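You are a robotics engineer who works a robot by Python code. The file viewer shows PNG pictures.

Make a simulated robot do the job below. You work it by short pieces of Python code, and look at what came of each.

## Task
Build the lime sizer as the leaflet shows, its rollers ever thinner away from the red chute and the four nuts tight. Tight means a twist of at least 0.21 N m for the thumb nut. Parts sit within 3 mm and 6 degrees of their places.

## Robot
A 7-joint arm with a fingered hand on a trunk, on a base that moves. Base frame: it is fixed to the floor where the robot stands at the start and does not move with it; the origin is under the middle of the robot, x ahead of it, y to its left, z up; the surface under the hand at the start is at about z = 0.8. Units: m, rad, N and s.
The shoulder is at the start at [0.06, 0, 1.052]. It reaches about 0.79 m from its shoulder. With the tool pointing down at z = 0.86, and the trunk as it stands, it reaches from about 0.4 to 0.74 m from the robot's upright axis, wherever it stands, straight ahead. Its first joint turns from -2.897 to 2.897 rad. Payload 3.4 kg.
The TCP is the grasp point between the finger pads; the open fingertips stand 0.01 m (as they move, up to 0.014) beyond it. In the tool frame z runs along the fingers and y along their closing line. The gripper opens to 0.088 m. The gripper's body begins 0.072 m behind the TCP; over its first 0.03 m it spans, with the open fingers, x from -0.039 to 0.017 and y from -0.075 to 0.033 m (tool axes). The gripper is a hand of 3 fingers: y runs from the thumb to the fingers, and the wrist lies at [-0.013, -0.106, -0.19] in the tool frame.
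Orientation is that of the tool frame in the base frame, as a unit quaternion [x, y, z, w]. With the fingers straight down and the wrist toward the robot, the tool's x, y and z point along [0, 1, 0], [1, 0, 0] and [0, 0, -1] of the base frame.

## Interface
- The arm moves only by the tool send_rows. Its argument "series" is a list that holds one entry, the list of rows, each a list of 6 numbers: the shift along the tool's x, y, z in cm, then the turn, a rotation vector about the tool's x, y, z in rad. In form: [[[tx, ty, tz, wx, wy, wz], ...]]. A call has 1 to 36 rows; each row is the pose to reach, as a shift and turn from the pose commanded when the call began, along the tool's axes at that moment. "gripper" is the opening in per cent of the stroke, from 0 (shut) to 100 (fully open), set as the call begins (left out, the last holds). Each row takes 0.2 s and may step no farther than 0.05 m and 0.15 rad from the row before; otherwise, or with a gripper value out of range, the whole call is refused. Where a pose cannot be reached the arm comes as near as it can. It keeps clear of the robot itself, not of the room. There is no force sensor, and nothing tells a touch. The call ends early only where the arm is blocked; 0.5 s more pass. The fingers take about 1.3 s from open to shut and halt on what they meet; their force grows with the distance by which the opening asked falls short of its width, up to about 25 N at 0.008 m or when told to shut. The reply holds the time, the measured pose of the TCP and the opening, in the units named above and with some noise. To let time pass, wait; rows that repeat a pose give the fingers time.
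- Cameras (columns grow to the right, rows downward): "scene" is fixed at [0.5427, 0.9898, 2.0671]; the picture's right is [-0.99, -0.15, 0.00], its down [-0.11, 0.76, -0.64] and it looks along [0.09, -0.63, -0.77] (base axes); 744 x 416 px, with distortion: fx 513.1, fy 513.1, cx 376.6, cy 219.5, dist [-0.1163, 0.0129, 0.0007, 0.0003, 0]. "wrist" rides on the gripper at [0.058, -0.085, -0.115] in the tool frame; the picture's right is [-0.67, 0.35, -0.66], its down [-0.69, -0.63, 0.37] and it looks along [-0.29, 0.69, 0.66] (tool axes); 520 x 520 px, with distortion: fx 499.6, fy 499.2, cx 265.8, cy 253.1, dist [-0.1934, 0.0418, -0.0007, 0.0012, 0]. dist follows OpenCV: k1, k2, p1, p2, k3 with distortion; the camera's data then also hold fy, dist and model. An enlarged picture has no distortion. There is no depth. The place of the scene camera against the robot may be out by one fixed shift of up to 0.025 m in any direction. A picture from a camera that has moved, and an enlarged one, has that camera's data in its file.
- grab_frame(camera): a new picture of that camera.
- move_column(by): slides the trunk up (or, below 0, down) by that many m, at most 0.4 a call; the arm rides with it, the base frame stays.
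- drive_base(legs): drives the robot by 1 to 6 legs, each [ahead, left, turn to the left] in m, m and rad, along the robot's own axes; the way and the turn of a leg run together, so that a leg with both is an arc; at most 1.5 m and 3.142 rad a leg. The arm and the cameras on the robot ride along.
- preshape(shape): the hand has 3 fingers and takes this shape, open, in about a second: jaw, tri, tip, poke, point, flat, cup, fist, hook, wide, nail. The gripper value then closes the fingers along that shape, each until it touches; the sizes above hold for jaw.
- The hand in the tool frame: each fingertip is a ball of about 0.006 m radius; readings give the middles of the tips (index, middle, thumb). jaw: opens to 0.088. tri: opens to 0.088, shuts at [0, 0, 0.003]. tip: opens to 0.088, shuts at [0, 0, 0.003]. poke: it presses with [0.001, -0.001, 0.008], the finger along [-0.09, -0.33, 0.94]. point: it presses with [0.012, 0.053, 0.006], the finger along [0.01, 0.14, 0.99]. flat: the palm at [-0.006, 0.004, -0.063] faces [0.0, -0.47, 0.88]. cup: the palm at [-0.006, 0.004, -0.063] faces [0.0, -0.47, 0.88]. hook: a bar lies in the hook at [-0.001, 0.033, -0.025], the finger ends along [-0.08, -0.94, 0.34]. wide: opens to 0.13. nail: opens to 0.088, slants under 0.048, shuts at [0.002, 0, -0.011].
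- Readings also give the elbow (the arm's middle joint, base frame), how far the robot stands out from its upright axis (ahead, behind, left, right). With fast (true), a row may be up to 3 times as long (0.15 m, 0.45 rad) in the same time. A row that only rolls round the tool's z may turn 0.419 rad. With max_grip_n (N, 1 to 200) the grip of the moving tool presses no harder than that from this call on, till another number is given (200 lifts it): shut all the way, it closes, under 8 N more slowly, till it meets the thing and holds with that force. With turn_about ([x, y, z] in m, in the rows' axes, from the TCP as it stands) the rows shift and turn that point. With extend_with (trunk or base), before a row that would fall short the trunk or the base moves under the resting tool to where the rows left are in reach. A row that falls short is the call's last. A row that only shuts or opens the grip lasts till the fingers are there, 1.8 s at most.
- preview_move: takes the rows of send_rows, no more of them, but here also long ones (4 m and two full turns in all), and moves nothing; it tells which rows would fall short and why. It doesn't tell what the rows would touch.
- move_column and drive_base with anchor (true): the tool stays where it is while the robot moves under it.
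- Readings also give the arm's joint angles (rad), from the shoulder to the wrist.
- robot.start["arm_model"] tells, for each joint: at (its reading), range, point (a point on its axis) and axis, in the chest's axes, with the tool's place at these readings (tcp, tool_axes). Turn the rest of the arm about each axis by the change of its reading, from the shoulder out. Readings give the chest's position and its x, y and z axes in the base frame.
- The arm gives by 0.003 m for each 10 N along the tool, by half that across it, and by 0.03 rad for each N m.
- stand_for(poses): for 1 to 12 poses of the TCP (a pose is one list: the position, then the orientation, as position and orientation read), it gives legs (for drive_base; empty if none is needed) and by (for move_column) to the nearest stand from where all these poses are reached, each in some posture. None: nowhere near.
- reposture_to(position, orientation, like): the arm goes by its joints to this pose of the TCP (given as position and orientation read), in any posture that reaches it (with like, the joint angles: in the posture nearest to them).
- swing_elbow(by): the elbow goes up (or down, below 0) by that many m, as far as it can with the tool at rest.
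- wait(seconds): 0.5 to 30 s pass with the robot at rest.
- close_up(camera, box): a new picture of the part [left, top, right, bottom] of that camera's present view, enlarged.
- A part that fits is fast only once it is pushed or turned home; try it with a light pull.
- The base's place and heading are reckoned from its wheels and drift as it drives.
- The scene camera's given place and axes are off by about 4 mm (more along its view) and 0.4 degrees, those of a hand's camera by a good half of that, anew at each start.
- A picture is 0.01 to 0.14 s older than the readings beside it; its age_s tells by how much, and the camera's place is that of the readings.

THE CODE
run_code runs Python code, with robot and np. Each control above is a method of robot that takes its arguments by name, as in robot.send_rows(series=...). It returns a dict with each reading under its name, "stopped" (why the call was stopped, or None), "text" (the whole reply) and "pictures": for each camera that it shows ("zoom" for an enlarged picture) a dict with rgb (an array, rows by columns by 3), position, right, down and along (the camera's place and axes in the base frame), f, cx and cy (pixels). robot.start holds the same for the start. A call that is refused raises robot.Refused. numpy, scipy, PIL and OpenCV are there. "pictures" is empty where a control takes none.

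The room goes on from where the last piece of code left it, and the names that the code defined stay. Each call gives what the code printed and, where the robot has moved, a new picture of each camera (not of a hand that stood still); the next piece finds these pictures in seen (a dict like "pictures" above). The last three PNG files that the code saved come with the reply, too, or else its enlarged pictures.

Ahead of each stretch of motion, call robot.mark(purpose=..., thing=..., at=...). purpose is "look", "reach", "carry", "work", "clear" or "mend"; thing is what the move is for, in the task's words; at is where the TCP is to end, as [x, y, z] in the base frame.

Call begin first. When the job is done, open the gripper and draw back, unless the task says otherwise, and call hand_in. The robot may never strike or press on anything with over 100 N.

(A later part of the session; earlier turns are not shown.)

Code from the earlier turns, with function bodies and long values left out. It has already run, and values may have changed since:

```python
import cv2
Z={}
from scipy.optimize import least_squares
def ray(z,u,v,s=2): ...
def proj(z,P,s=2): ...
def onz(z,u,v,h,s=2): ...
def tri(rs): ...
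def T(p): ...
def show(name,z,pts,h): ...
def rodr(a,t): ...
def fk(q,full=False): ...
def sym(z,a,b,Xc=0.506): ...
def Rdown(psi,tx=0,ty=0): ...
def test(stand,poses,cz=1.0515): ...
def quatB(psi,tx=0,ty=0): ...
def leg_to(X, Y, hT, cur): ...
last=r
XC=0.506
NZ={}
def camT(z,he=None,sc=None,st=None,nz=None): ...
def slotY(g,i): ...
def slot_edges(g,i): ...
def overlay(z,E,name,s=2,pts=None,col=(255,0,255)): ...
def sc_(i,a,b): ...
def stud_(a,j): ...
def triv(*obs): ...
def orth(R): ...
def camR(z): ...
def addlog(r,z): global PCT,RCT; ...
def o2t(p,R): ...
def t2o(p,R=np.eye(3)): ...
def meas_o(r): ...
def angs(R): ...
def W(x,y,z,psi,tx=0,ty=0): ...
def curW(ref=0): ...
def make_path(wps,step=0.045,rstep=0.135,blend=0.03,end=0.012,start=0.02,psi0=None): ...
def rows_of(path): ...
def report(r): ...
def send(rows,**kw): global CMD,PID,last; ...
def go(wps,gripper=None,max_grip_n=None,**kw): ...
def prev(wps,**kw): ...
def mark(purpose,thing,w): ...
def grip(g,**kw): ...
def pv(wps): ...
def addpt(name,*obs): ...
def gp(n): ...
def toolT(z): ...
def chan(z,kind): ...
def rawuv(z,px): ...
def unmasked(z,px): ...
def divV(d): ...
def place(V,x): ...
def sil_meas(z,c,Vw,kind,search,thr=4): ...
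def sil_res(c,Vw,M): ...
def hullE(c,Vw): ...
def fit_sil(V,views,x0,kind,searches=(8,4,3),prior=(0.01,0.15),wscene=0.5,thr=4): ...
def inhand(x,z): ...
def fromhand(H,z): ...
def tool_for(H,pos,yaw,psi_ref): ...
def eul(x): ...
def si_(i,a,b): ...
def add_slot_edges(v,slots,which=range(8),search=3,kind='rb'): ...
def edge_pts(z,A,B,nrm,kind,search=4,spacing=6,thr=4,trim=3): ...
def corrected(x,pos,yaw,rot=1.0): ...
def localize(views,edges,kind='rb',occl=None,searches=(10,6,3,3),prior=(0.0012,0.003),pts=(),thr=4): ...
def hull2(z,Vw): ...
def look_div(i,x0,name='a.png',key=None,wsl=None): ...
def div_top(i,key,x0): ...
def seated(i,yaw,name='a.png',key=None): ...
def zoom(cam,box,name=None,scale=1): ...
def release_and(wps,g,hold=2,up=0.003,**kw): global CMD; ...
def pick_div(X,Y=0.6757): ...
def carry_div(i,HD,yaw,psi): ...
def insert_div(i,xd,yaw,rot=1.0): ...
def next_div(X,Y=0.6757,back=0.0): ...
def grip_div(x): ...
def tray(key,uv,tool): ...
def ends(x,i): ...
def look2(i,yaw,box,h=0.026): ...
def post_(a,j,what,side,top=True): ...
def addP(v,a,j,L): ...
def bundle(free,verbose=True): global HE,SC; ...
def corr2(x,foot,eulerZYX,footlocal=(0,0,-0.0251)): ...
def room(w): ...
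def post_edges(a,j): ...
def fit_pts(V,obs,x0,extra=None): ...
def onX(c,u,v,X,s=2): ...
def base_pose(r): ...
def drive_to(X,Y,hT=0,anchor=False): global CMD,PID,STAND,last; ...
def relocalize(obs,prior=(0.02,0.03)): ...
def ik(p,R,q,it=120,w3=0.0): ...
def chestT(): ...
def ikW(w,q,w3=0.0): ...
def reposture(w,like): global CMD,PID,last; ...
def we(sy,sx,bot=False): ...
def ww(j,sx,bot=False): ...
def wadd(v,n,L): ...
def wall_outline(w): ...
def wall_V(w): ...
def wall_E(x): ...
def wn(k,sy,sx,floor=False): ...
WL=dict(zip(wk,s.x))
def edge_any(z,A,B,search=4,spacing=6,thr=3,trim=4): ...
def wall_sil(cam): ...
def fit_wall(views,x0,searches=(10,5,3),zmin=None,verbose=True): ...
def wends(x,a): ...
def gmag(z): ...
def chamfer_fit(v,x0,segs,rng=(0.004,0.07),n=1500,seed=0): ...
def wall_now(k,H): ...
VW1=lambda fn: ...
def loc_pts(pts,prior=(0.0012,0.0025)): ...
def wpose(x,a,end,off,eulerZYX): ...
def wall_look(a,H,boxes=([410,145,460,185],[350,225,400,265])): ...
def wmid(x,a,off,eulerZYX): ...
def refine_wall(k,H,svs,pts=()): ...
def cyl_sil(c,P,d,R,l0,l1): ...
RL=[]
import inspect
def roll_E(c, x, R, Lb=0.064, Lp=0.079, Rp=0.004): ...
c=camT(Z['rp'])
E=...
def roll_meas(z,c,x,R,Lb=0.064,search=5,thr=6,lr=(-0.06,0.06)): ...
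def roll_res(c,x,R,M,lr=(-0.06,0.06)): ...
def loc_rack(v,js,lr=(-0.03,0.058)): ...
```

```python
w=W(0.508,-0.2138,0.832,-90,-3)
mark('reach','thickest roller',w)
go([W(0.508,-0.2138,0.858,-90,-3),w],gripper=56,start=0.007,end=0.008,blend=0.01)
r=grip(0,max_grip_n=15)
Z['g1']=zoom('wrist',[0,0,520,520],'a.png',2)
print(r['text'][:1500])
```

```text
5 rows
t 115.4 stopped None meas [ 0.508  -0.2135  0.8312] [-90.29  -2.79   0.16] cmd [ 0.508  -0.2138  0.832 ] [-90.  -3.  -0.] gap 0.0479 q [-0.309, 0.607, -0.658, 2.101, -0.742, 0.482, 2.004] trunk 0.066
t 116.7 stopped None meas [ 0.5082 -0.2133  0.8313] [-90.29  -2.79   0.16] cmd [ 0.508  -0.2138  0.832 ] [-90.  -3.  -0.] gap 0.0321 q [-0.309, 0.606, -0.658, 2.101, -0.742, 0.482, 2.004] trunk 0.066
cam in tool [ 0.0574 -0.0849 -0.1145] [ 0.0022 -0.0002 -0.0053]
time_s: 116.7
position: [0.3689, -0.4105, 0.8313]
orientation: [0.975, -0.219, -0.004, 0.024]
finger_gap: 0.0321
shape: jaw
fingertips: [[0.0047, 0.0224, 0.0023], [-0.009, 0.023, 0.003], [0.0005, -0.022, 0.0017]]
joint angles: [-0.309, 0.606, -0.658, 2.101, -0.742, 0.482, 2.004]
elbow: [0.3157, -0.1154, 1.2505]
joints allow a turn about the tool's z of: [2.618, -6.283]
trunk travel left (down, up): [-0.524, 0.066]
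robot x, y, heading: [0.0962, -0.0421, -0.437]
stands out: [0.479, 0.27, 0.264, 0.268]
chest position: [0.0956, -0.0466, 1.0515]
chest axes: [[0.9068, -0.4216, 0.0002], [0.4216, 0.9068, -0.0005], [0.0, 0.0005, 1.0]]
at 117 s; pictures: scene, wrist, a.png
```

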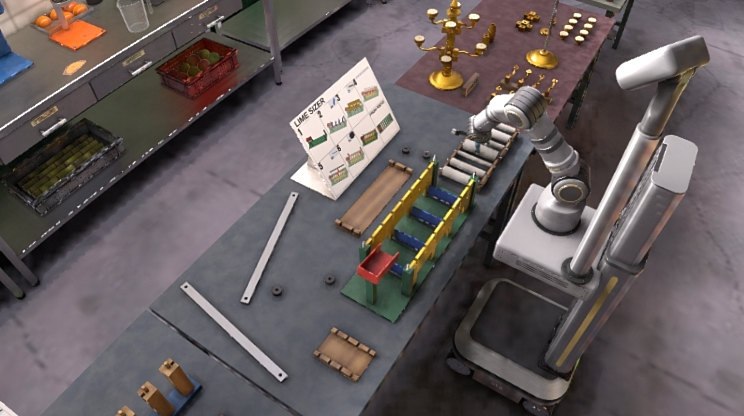

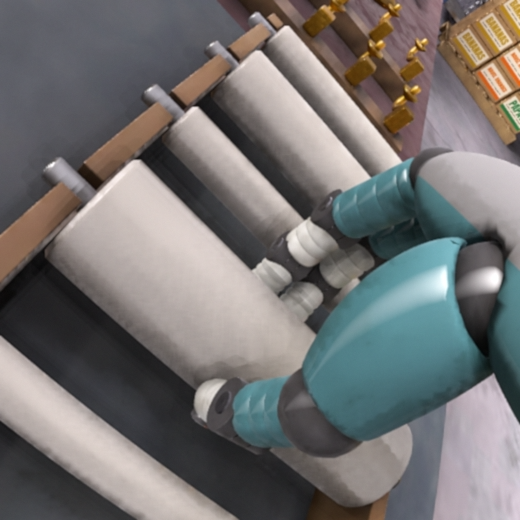

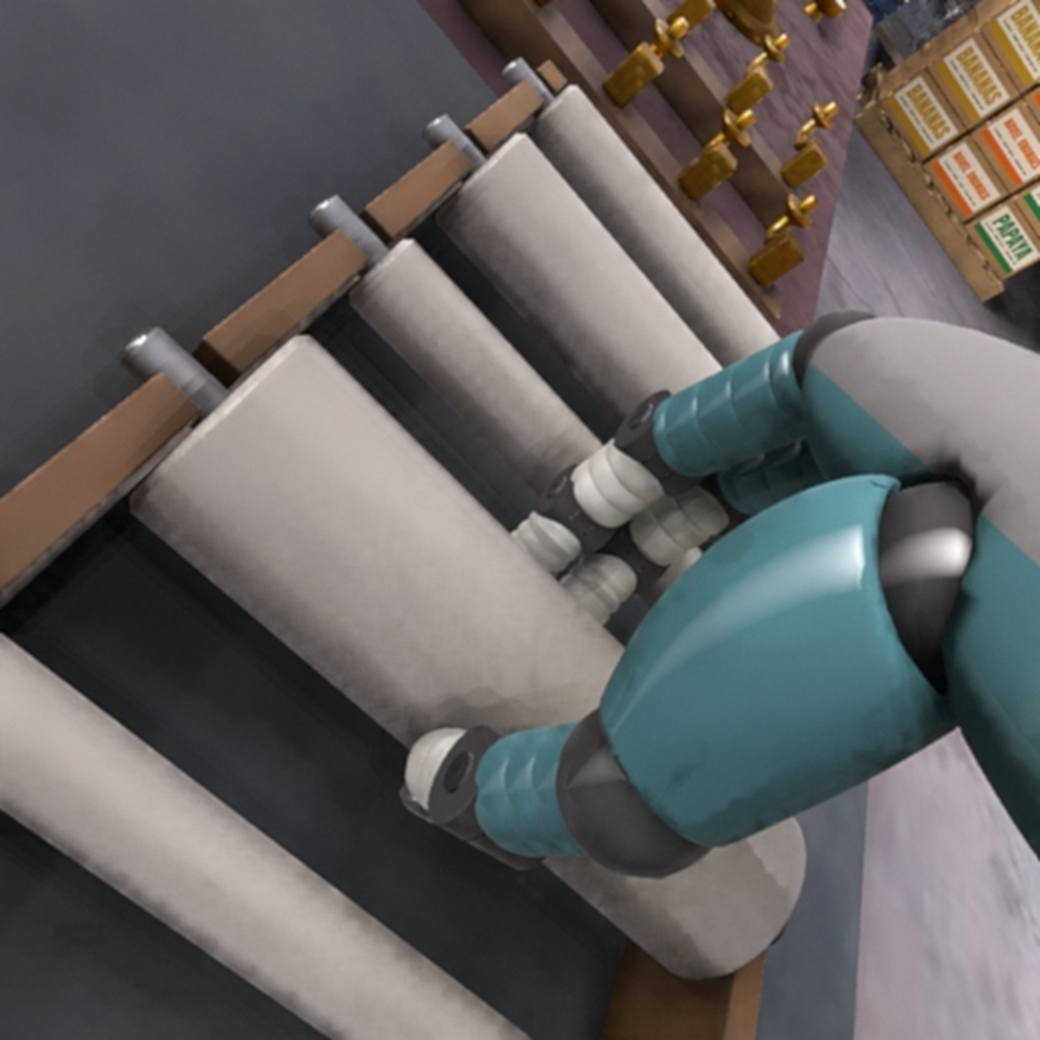

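```python
loc_rack('g1',[2,4,5,6])
def fit_roll(v,x0,R,lr=(-0.05,0.06),searches=(8,4,3),thr=6,name='b.png',pts=None):
    z=Z[v]; c=camT(z); x0=np.array(x0,float); x=x0.copy()
    for se in searches:
        M=roll_meas(z,c,x,R,search=se,lr=lr,thr=thr)
        s=least_squares(lambda y: np.concatenate([roll_res(c,y,R,M,lr),(y-x0)/np.array([0.001,0.01,0.01,0.1,0.1])]),x,x_scale=1e-3,loss='cauchy'); x=s.x
    cov=np.linalg.inv(s.jac.T@s.jac)
    print('roller',x[:3],np.degrees(x[3:]).round(2),'rms',np.sqrt(np.mean(s.fun**2)).round(2),'sd',np.sqrt(np.diag(cov)))
    if name: overlay(z,roll_E(c,x,R),name,pts=[(p+0.5)*2-0.5 for px in M for p in px])
    return x
x=fit_roll('g1',[XC,RL[3][0],0.831,0,0],0.019)
p,R_=toolT(Z['g1']); print(R_.T@(x[:3]-p))
```

```text
nz [ 0.      0.0032  0.0018 -0.0025 -0.001   0.0002] rms 0.2662638798656531
tool [ 0.5072 -0.2116  0.8329] [-89.992   -2.9165   0.0387]
roller [ 0.506  -0.2111  0.8303] [-0.01  0.07] rms 0.08 sd [0.001  0.0006 0.001  0.0148 0.0226]
[-0.0012 -0.0006  0.0026]
at 117 s; pictures: a.png, b.png
```

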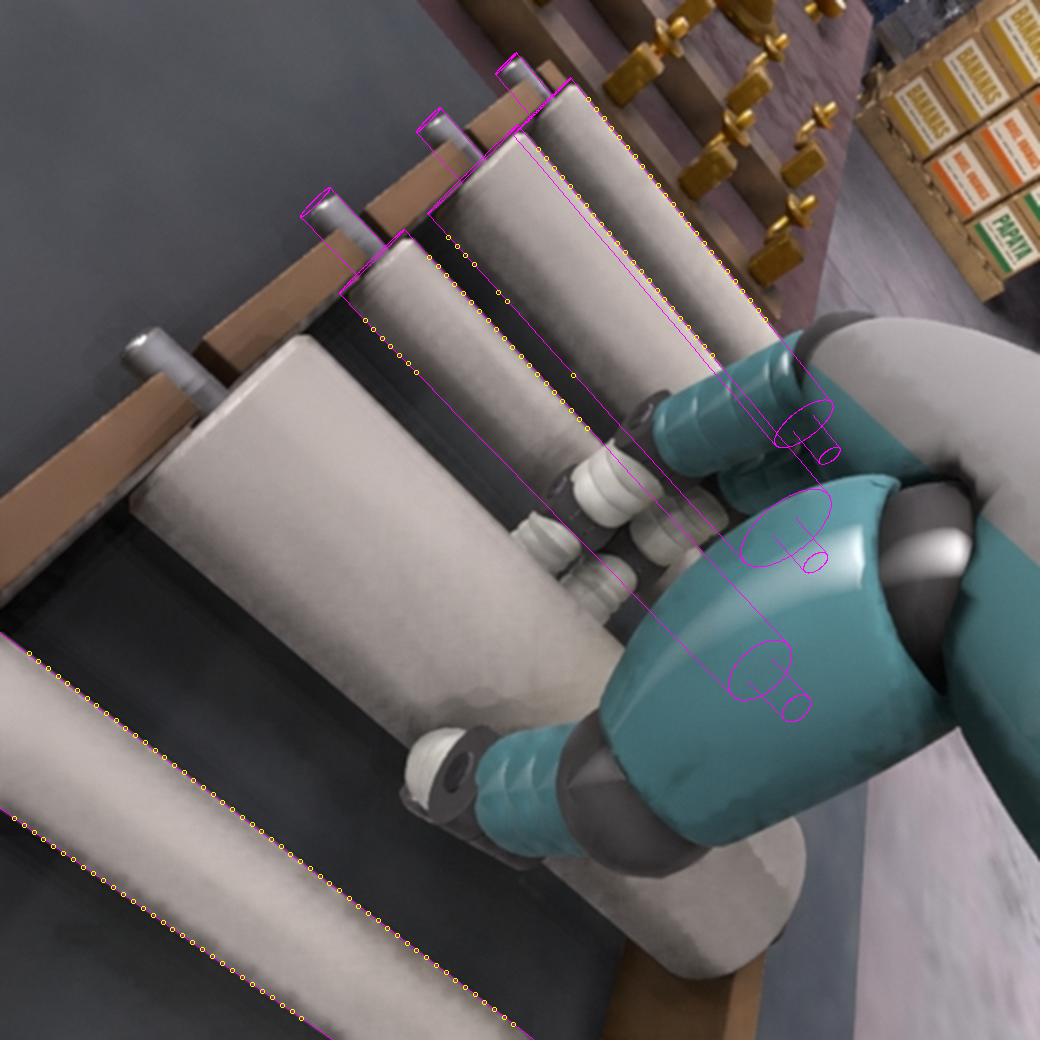

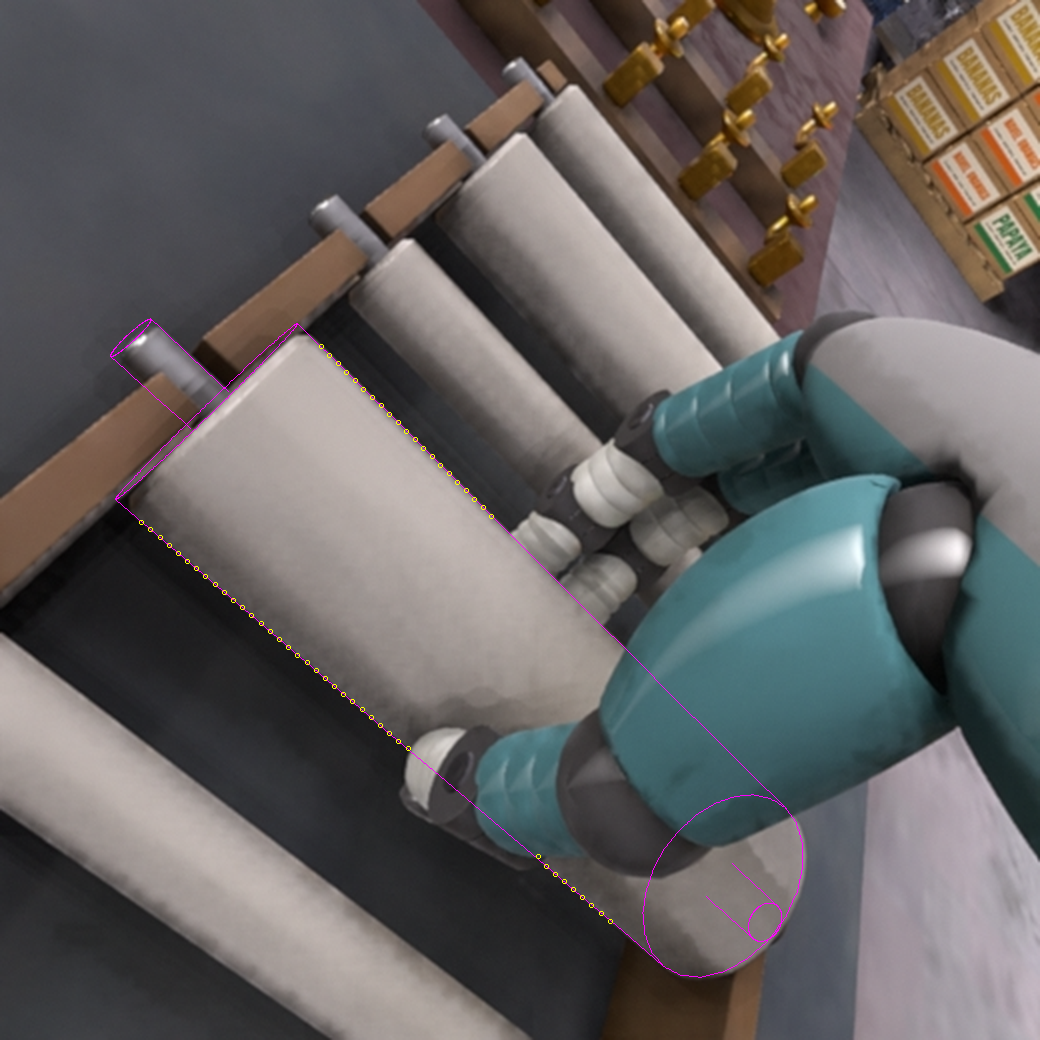

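```python
wps=[W(0.508,-0.2138,0.885,-90,-3),W(0.507,-0.06,0.998,-90,15),W(0.507,0.08,0.998,-90,28),W(0.507,0.34,0.985,-90,47),W(0.5072,0.380,0.958,-90,47)]
prev(wps,start=0.008,end=0.008,blend=0.04)
q=np.array(last['joint angles'])
```

```text
20 rows: every row is in reach
fingertips at the last pose, as now bent (base frame): [[0.618, 0.114, 0.94], [0.605, 0.119, 0.939], [0.626, 0.142, 0.973]]
at 117 s; pictures: scene, wrist
```

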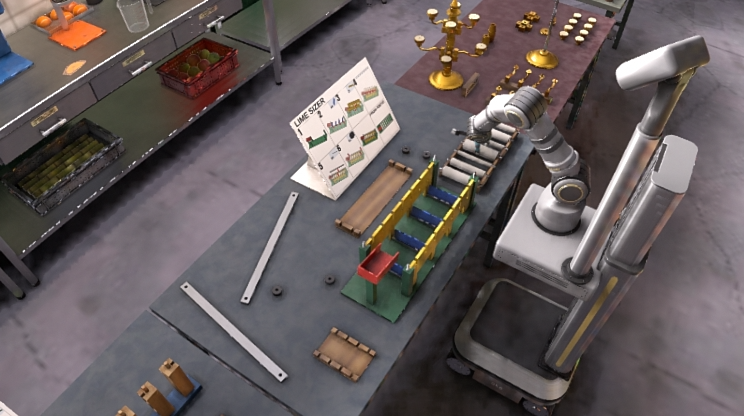

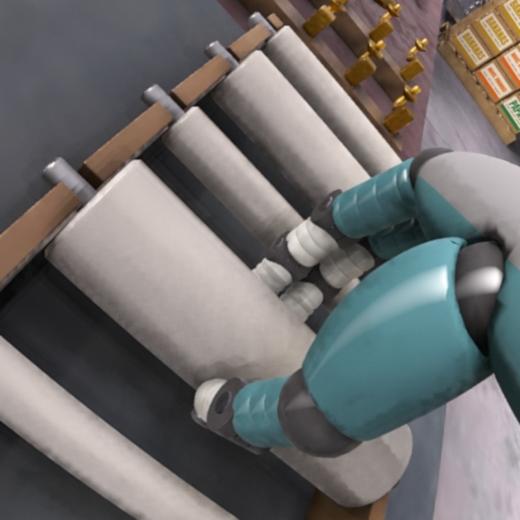

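```python
def qpath(wps,w3=0.0,**kw):
    q=np.array(last['joint angles'])
    for w in make_path(wps,**kw):
        o=ikW(w,q,w3); q=o[0] if isinstance(o,tuple) else o
        print(w[:3].round(3),np.degrees(w[3:]).round(0),np.round(q,2),o[1:] if isinstance(o,tuple) else '')
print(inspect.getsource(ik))
print([ (j['range']) for j in robot.start['arm_model']['joints']] if 'joints' in robot.start['arm_model'] else robot.start['arm_model'])
qpath(wps,start=0.008,end=0.008,blend=0.04)
```

```text
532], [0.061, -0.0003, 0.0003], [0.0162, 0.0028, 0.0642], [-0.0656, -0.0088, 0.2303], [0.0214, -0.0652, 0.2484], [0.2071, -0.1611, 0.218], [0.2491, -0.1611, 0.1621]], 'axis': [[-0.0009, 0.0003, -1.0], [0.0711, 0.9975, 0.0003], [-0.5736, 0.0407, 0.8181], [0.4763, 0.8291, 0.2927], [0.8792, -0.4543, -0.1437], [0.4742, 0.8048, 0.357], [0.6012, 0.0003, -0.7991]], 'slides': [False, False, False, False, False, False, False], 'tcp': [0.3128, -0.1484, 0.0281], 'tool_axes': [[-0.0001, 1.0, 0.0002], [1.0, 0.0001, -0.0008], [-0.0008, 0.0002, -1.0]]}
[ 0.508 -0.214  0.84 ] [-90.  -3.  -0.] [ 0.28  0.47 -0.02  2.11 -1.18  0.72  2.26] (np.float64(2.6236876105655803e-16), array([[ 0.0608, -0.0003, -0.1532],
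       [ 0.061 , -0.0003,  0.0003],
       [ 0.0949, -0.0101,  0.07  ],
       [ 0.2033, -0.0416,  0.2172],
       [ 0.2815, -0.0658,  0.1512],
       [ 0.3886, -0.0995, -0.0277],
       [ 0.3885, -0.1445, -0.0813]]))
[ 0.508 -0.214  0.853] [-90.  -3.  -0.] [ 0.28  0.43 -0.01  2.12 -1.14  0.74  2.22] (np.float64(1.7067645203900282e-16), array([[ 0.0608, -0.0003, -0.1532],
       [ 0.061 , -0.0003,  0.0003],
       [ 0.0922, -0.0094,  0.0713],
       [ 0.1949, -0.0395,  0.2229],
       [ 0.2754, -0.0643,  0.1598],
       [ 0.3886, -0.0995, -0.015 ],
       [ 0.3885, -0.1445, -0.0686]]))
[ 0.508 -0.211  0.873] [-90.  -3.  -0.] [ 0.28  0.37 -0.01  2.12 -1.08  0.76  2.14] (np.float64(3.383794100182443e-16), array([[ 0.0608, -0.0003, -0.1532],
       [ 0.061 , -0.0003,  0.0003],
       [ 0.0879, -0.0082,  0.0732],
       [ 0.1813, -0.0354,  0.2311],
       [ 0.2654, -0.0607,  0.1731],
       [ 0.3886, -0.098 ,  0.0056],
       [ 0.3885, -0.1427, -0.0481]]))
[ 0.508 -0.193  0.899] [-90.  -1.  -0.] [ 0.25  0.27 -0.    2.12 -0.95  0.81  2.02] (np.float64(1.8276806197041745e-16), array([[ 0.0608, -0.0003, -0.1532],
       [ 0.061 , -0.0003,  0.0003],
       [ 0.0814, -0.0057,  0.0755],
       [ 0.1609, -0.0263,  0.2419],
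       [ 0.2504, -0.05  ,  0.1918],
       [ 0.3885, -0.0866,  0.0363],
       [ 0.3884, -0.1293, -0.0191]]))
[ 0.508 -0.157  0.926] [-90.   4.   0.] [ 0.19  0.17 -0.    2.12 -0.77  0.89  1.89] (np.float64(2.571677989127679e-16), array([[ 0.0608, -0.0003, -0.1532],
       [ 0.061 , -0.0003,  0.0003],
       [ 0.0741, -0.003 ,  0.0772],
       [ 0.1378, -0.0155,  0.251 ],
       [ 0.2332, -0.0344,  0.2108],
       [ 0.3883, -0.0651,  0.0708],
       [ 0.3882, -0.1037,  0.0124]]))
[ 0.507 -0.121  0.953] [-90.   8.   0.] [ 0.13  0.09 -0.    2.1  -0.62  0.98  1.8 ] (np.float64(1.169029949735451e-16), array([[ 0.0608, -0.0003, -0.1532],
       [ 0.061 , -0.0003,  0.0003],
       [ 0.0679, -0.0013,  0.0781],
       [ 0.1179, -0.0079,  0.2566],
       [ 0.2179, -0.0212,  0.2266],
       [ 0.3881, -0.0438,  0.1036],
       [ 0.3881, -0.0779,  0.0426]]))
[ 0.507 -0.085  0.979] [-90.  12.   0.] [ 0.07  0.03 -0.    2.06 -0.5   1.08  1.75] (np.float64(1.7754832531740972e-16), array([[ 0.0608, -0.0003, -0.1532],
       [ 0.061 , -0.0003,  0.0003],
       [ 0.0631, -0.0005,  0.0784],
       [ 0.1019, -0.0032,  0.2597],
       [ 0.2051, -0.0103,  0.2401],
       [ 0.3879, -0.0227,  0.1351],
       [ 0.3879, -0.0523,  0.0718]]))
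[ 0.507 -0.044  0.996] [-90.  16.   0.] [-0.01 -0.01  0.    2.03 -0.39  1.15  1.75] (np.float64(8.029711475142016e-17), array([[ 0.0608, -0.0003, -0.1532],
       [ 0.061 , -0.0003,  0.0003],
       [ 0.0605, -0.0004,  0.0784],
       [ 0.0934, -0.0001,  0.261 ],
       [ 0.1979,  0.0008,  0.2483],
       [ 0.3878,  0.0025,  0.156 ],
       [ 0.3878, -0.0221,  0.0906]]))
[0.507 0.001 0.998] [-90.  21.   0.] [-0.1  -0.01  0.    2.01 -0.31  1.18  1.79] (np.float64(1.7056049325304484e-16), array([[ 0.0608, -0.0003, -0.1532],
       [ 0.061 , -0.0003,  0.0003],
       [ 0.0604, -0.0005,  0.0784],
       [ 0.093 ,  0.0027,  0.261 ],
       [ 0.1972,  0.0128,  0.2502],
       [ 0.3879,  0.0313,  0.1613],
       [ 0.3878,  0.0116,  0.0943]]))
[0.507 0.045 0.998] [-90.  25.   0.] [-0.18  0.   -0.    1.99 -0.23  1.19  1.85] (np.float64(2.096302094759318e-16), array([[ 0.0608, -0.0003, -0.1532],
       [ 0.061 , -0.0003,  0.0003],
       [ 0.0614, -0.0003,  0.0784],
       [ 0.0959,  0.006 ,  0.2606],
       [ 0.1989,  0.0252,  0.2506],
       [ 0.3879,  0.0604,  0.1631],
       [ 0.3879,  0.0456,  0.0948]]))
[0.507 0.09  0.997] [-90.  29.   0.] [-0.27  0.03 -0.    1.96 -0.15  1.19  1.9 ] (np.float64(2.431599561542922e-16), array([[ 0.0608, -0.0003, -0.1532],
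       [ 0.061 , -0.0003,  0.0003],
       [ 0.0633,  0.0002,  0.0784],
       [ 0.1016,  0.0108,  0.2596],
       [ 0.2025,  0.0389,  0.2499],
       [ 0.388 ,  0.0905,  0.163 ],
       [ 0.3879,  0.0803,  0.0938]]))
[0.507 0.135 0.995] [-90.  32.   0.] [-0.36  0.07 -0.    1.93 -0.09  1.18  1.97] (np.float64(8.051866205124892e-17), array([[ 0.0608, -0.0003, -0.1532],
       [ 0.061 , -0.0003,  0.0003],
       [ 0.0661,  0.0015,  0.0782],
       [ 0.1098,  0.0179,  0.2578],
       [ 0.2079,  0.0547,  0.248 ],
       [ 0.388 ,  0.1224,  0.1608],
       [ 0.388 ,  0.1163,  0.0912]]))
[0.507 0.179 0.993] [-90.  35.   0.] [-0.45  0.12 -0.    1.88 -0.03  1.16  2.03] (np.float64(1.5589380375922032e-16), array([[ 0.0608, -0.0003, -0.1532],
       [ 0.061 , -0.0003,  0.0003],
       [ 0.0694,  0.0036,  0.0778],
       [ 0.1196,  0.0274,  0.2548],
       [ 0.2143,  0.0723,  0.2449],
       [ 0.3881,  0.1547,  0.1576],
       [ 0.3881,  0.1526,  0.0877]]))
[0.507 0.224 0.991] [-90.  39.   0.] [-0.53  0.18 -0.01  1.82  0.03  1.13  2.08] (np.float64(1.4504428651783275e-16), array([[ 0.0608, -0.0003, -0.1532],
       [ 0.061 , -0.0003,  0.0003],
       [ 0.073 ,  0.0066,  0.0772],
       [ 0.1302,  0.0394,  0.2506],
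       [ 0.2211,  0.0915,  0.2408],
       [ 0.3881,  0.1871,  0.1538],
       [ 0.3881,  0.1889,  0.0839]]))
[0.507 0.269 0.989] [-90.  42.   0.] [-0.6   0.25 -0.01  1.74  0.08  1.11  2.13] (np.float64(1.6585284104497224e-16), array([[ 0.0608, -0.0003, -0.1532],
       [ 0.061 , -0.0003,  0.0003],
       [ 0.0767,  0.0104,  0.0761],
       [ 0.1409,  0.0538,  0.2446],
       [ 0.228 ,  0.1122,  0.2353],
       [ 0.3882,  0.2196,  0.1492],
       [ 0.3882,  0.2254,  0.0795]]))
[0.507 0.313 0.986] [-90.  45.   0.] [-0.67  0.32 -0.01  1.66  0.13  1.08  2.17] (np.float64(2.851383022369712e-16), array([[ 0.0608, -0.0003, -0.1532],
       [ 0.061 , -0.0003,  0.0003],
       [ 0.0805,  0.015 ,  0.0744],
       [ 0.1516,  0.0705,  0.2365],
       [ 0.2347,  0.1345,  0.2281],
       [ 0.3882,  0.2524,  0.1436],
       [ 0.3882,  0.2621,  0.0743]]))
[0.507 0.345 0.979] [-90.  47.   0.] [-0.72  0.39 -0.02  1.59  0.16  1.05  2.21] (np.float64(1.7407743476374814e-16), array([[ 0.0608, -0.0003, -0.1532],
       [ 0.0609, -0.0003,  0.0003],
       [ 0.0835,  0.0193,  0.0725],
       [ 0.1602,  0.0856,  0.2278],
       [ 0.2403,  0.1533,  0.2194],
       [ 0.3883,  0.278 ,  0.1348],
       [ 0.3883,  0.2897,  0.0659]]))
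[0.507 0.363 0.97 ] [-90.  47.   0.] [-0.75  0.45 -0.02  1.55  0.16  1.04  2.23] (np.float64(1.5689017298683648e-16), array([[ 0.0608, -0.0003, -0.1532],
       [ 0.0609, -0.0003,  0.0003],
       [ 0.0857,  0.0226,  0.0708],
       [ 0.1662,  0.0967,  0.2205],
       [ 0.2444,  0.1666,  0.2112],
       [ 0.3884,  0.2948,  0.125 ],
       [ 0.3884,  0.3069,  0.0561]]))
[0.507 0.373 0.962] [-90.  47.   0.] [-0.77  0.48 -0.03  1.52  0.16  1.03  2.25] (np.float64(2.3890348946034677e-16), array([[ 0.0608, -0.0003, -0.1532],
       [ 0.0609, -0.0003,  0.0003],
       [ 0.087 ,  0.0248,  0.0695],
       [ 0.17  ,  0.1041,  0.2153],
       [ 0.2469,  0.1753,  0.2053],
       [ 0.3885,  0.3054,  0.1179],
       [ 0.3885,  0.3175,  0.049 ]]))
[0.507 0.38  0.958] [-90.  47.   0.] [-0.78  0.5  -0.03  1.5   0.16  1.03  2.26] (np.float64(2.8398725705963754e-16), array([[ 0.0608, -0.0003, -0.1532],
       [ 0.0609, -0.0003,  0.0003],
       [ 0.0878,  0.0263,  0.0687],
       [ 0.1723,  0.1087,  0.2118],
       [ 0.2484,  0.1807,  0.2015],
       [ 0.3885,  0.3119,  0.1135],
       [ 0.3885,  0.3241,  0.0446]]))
at 117 s; pictures: none, as the robot has not moved
```

```python
wps=[W(0.508,-0.2138,0.885,-90,-3),W(0.525,-0.05,0.993,-90,15),W(0.525,0.08,0.993,-90,28),W(0.508,0.33,0.985,-90,47),W(0.5072,0.380,0.958,-90,47)]
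mark('carry','thickest roller',W(0.5072,0.3857,0.912,-90,47))
go(wps,start=0.008,end=0.008,blend=0.04)
Z['h1']=zoom('wrist',[0,0,520,520],'a.png',2)
def sbox(P,w=70):
    c=camT(Z['walls']); 
    return None
print(Z['walls']['f'],Z['walls']['cx'],Z['walls']['cy'])
Z['h1s']=zoom('scene',[345,215,445,285],'b.png',2)
```

```text
20 rows
t 121.1 stopped None meas [0.5068 0.3811 0.957 ] [-90.01  46.8   -0.14] cmd [0.5072 0.38   0.958 ] [-90.  47.   0.] gap 0.0298 q [-0.822, 0.51, -0.086, 1.487, 0.195, 1.037, 2.231] trunk 0.066
cam in tool [ 0.0588 -0.0853 -0.1151] [ 0.0023  0.0011 -0.0025]
1700.6 237.1 198.3
at 121 s; pictures: scene, wrist, a.png, b.png
```

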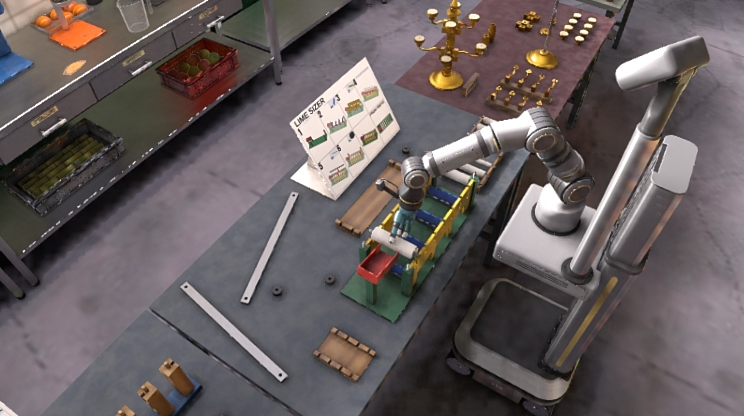

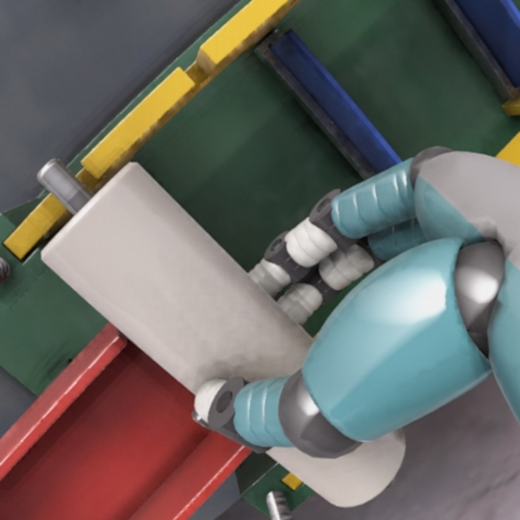

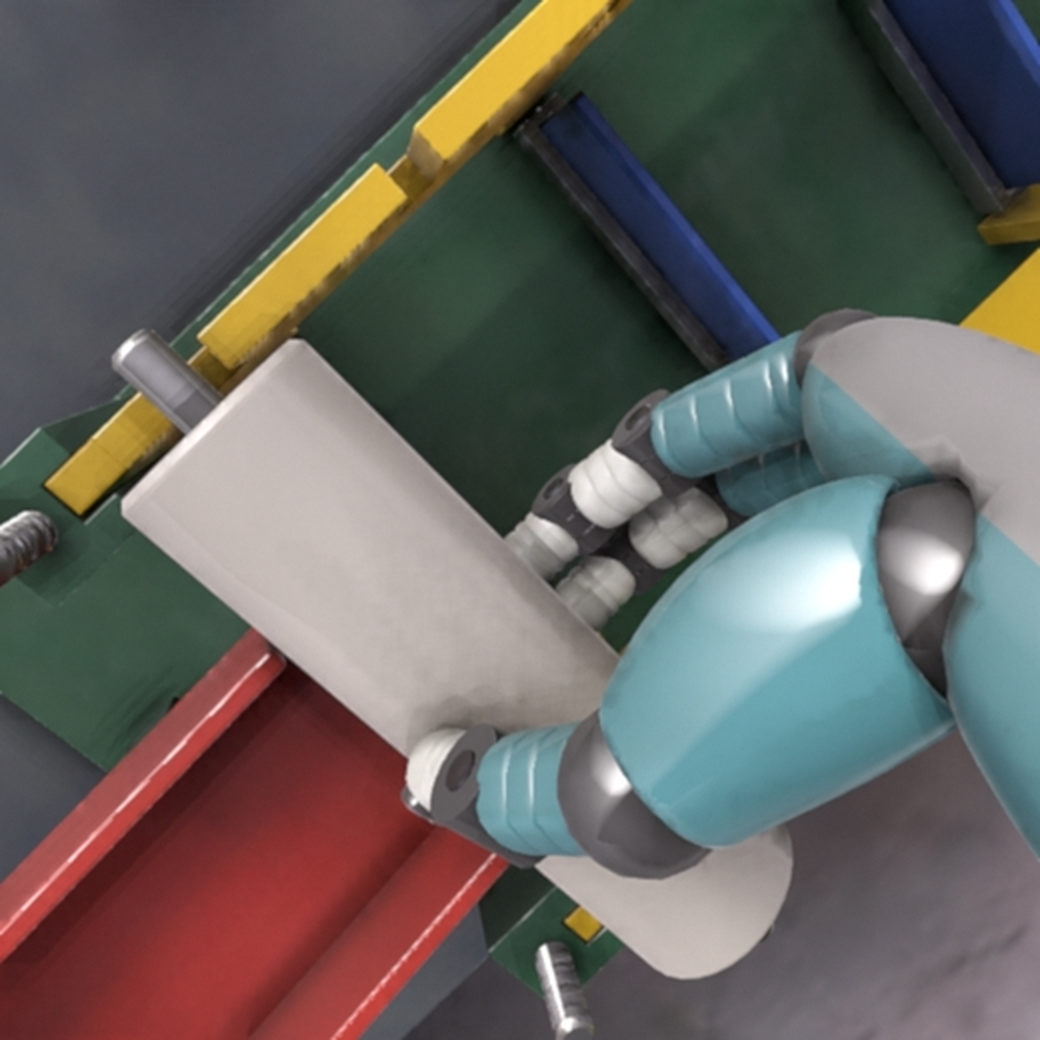

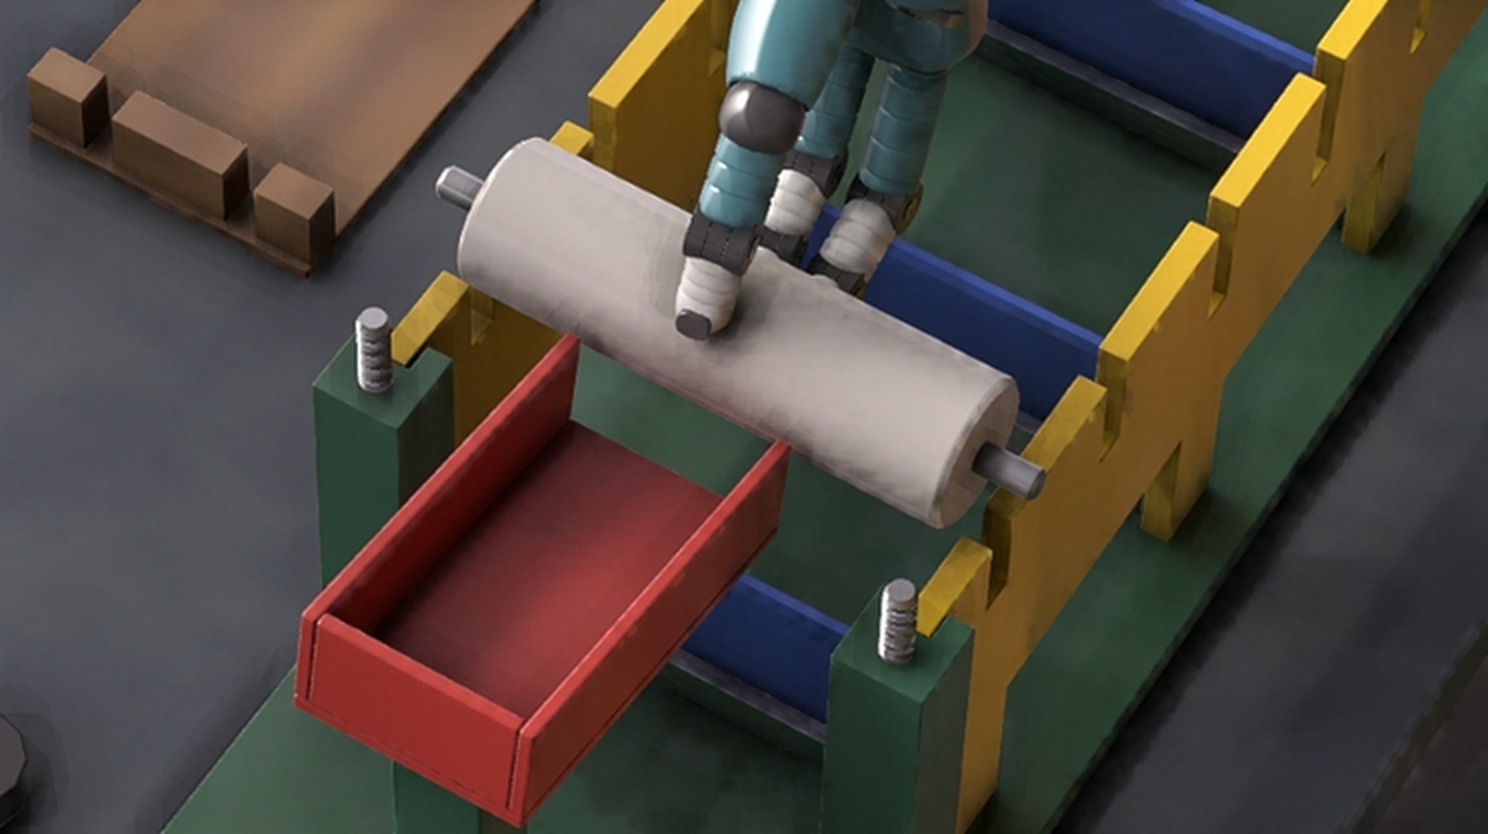

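```python
def wall_tops(xw):
    """xw=(X at YC, Yc, z, yaw): top-face edges, each (A,B)"""
    w=WL; t=w['T']/2; ys=[w['L']/2]+[(4-k)*w['pitch']+s*w['nw']/2 for k in range(1,8) for s in(1,-1)]+[-w['L']/2]; E=[]
    R=rodr(np.array([0,0,1.]),xw[3]); f=lambda x,y: R@np.array([x,y,0])+xw[:3]
    for a,b in zip(ys[::2],ys[1::2]):
        E+=[(f(t,a),f(t,b)),(f(-t,a),f(-t,b)),(f(t,a),f(-t,a)),(f(t,b),f(-t,b))]
    return E
def meas_edges(z,c,E,se,occl=None,thr=5,trim=2):
    M=[]
    for i,(A,B) in enumerate(E):
        if min((A-c['position'])@c['along'],(B-c['position'])@c['along'])<0.04: continue
        uv=proj(c,np.array([A,B]),1)
        if np.abs(uv).max()>2000: continue
        px=unmasked(z,edge_any(z,uv[0],uv[1],se,spacing=5,thr=thr,trim=trim))
        if occl is not None and len(px):
            for oc in occl: 
                if len(px): px=px[[cv2.pointPolygonTest(oc,(float(a),float(b)),True)<-4 for a,b in px]]
        if len(px): M.append((i,px))
    return M
def edges_res(c,E,M): return np.concatenate([np.zeros(0)]+[sil_res(c,np.array(E[i]),[(0,1,px)]) for i,px in M])
def fit_tops(v,x0,occl=None):
    z=Z[v]; c=camT(z); x0=np.array(x0,float); x=x0.copy()
    for se in (3,2,2):
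        M=meas_edges(z,c,wall_tops(x),se,occl)
        s=least_squares(lambda y: np.r_[edges_res(c,wall_tops(y),M),(y-x0)/np.array([0.003,0.003,0.0002,0.02])],x,x_scale=1e-3,loss='cauchy'); x=s.x
    print(x,'rms',np.sqrt(np.mean(s.fun**2)),len(s.fun)); return x
YC=0.2264
WF=fit_tops('walls',[0.576,YC-0.0005,0.9314,0]); WN=fit_tops('walls',[0.436,YC-0.0005,0.9314,0])
overlay(Z['walls'],wall_tops(WF)+wall_tops(WN),'a.png')
overlay(Z['h1s'],wall_tops(WF)+wall_tops(WN),'b.png')
overlay(Z['h1'],wall_tops(WF)+wall_tops(WN),'c.png')
```

```text
[ 0.5768  0.2268  0.9314 -0.0019] rms 0.546431606059849 143
[0.4359 0.227  0.9315 0.0004] rms 0.53096892779901 148
at 121 s; pictures: a.png, b.png, c.png
```

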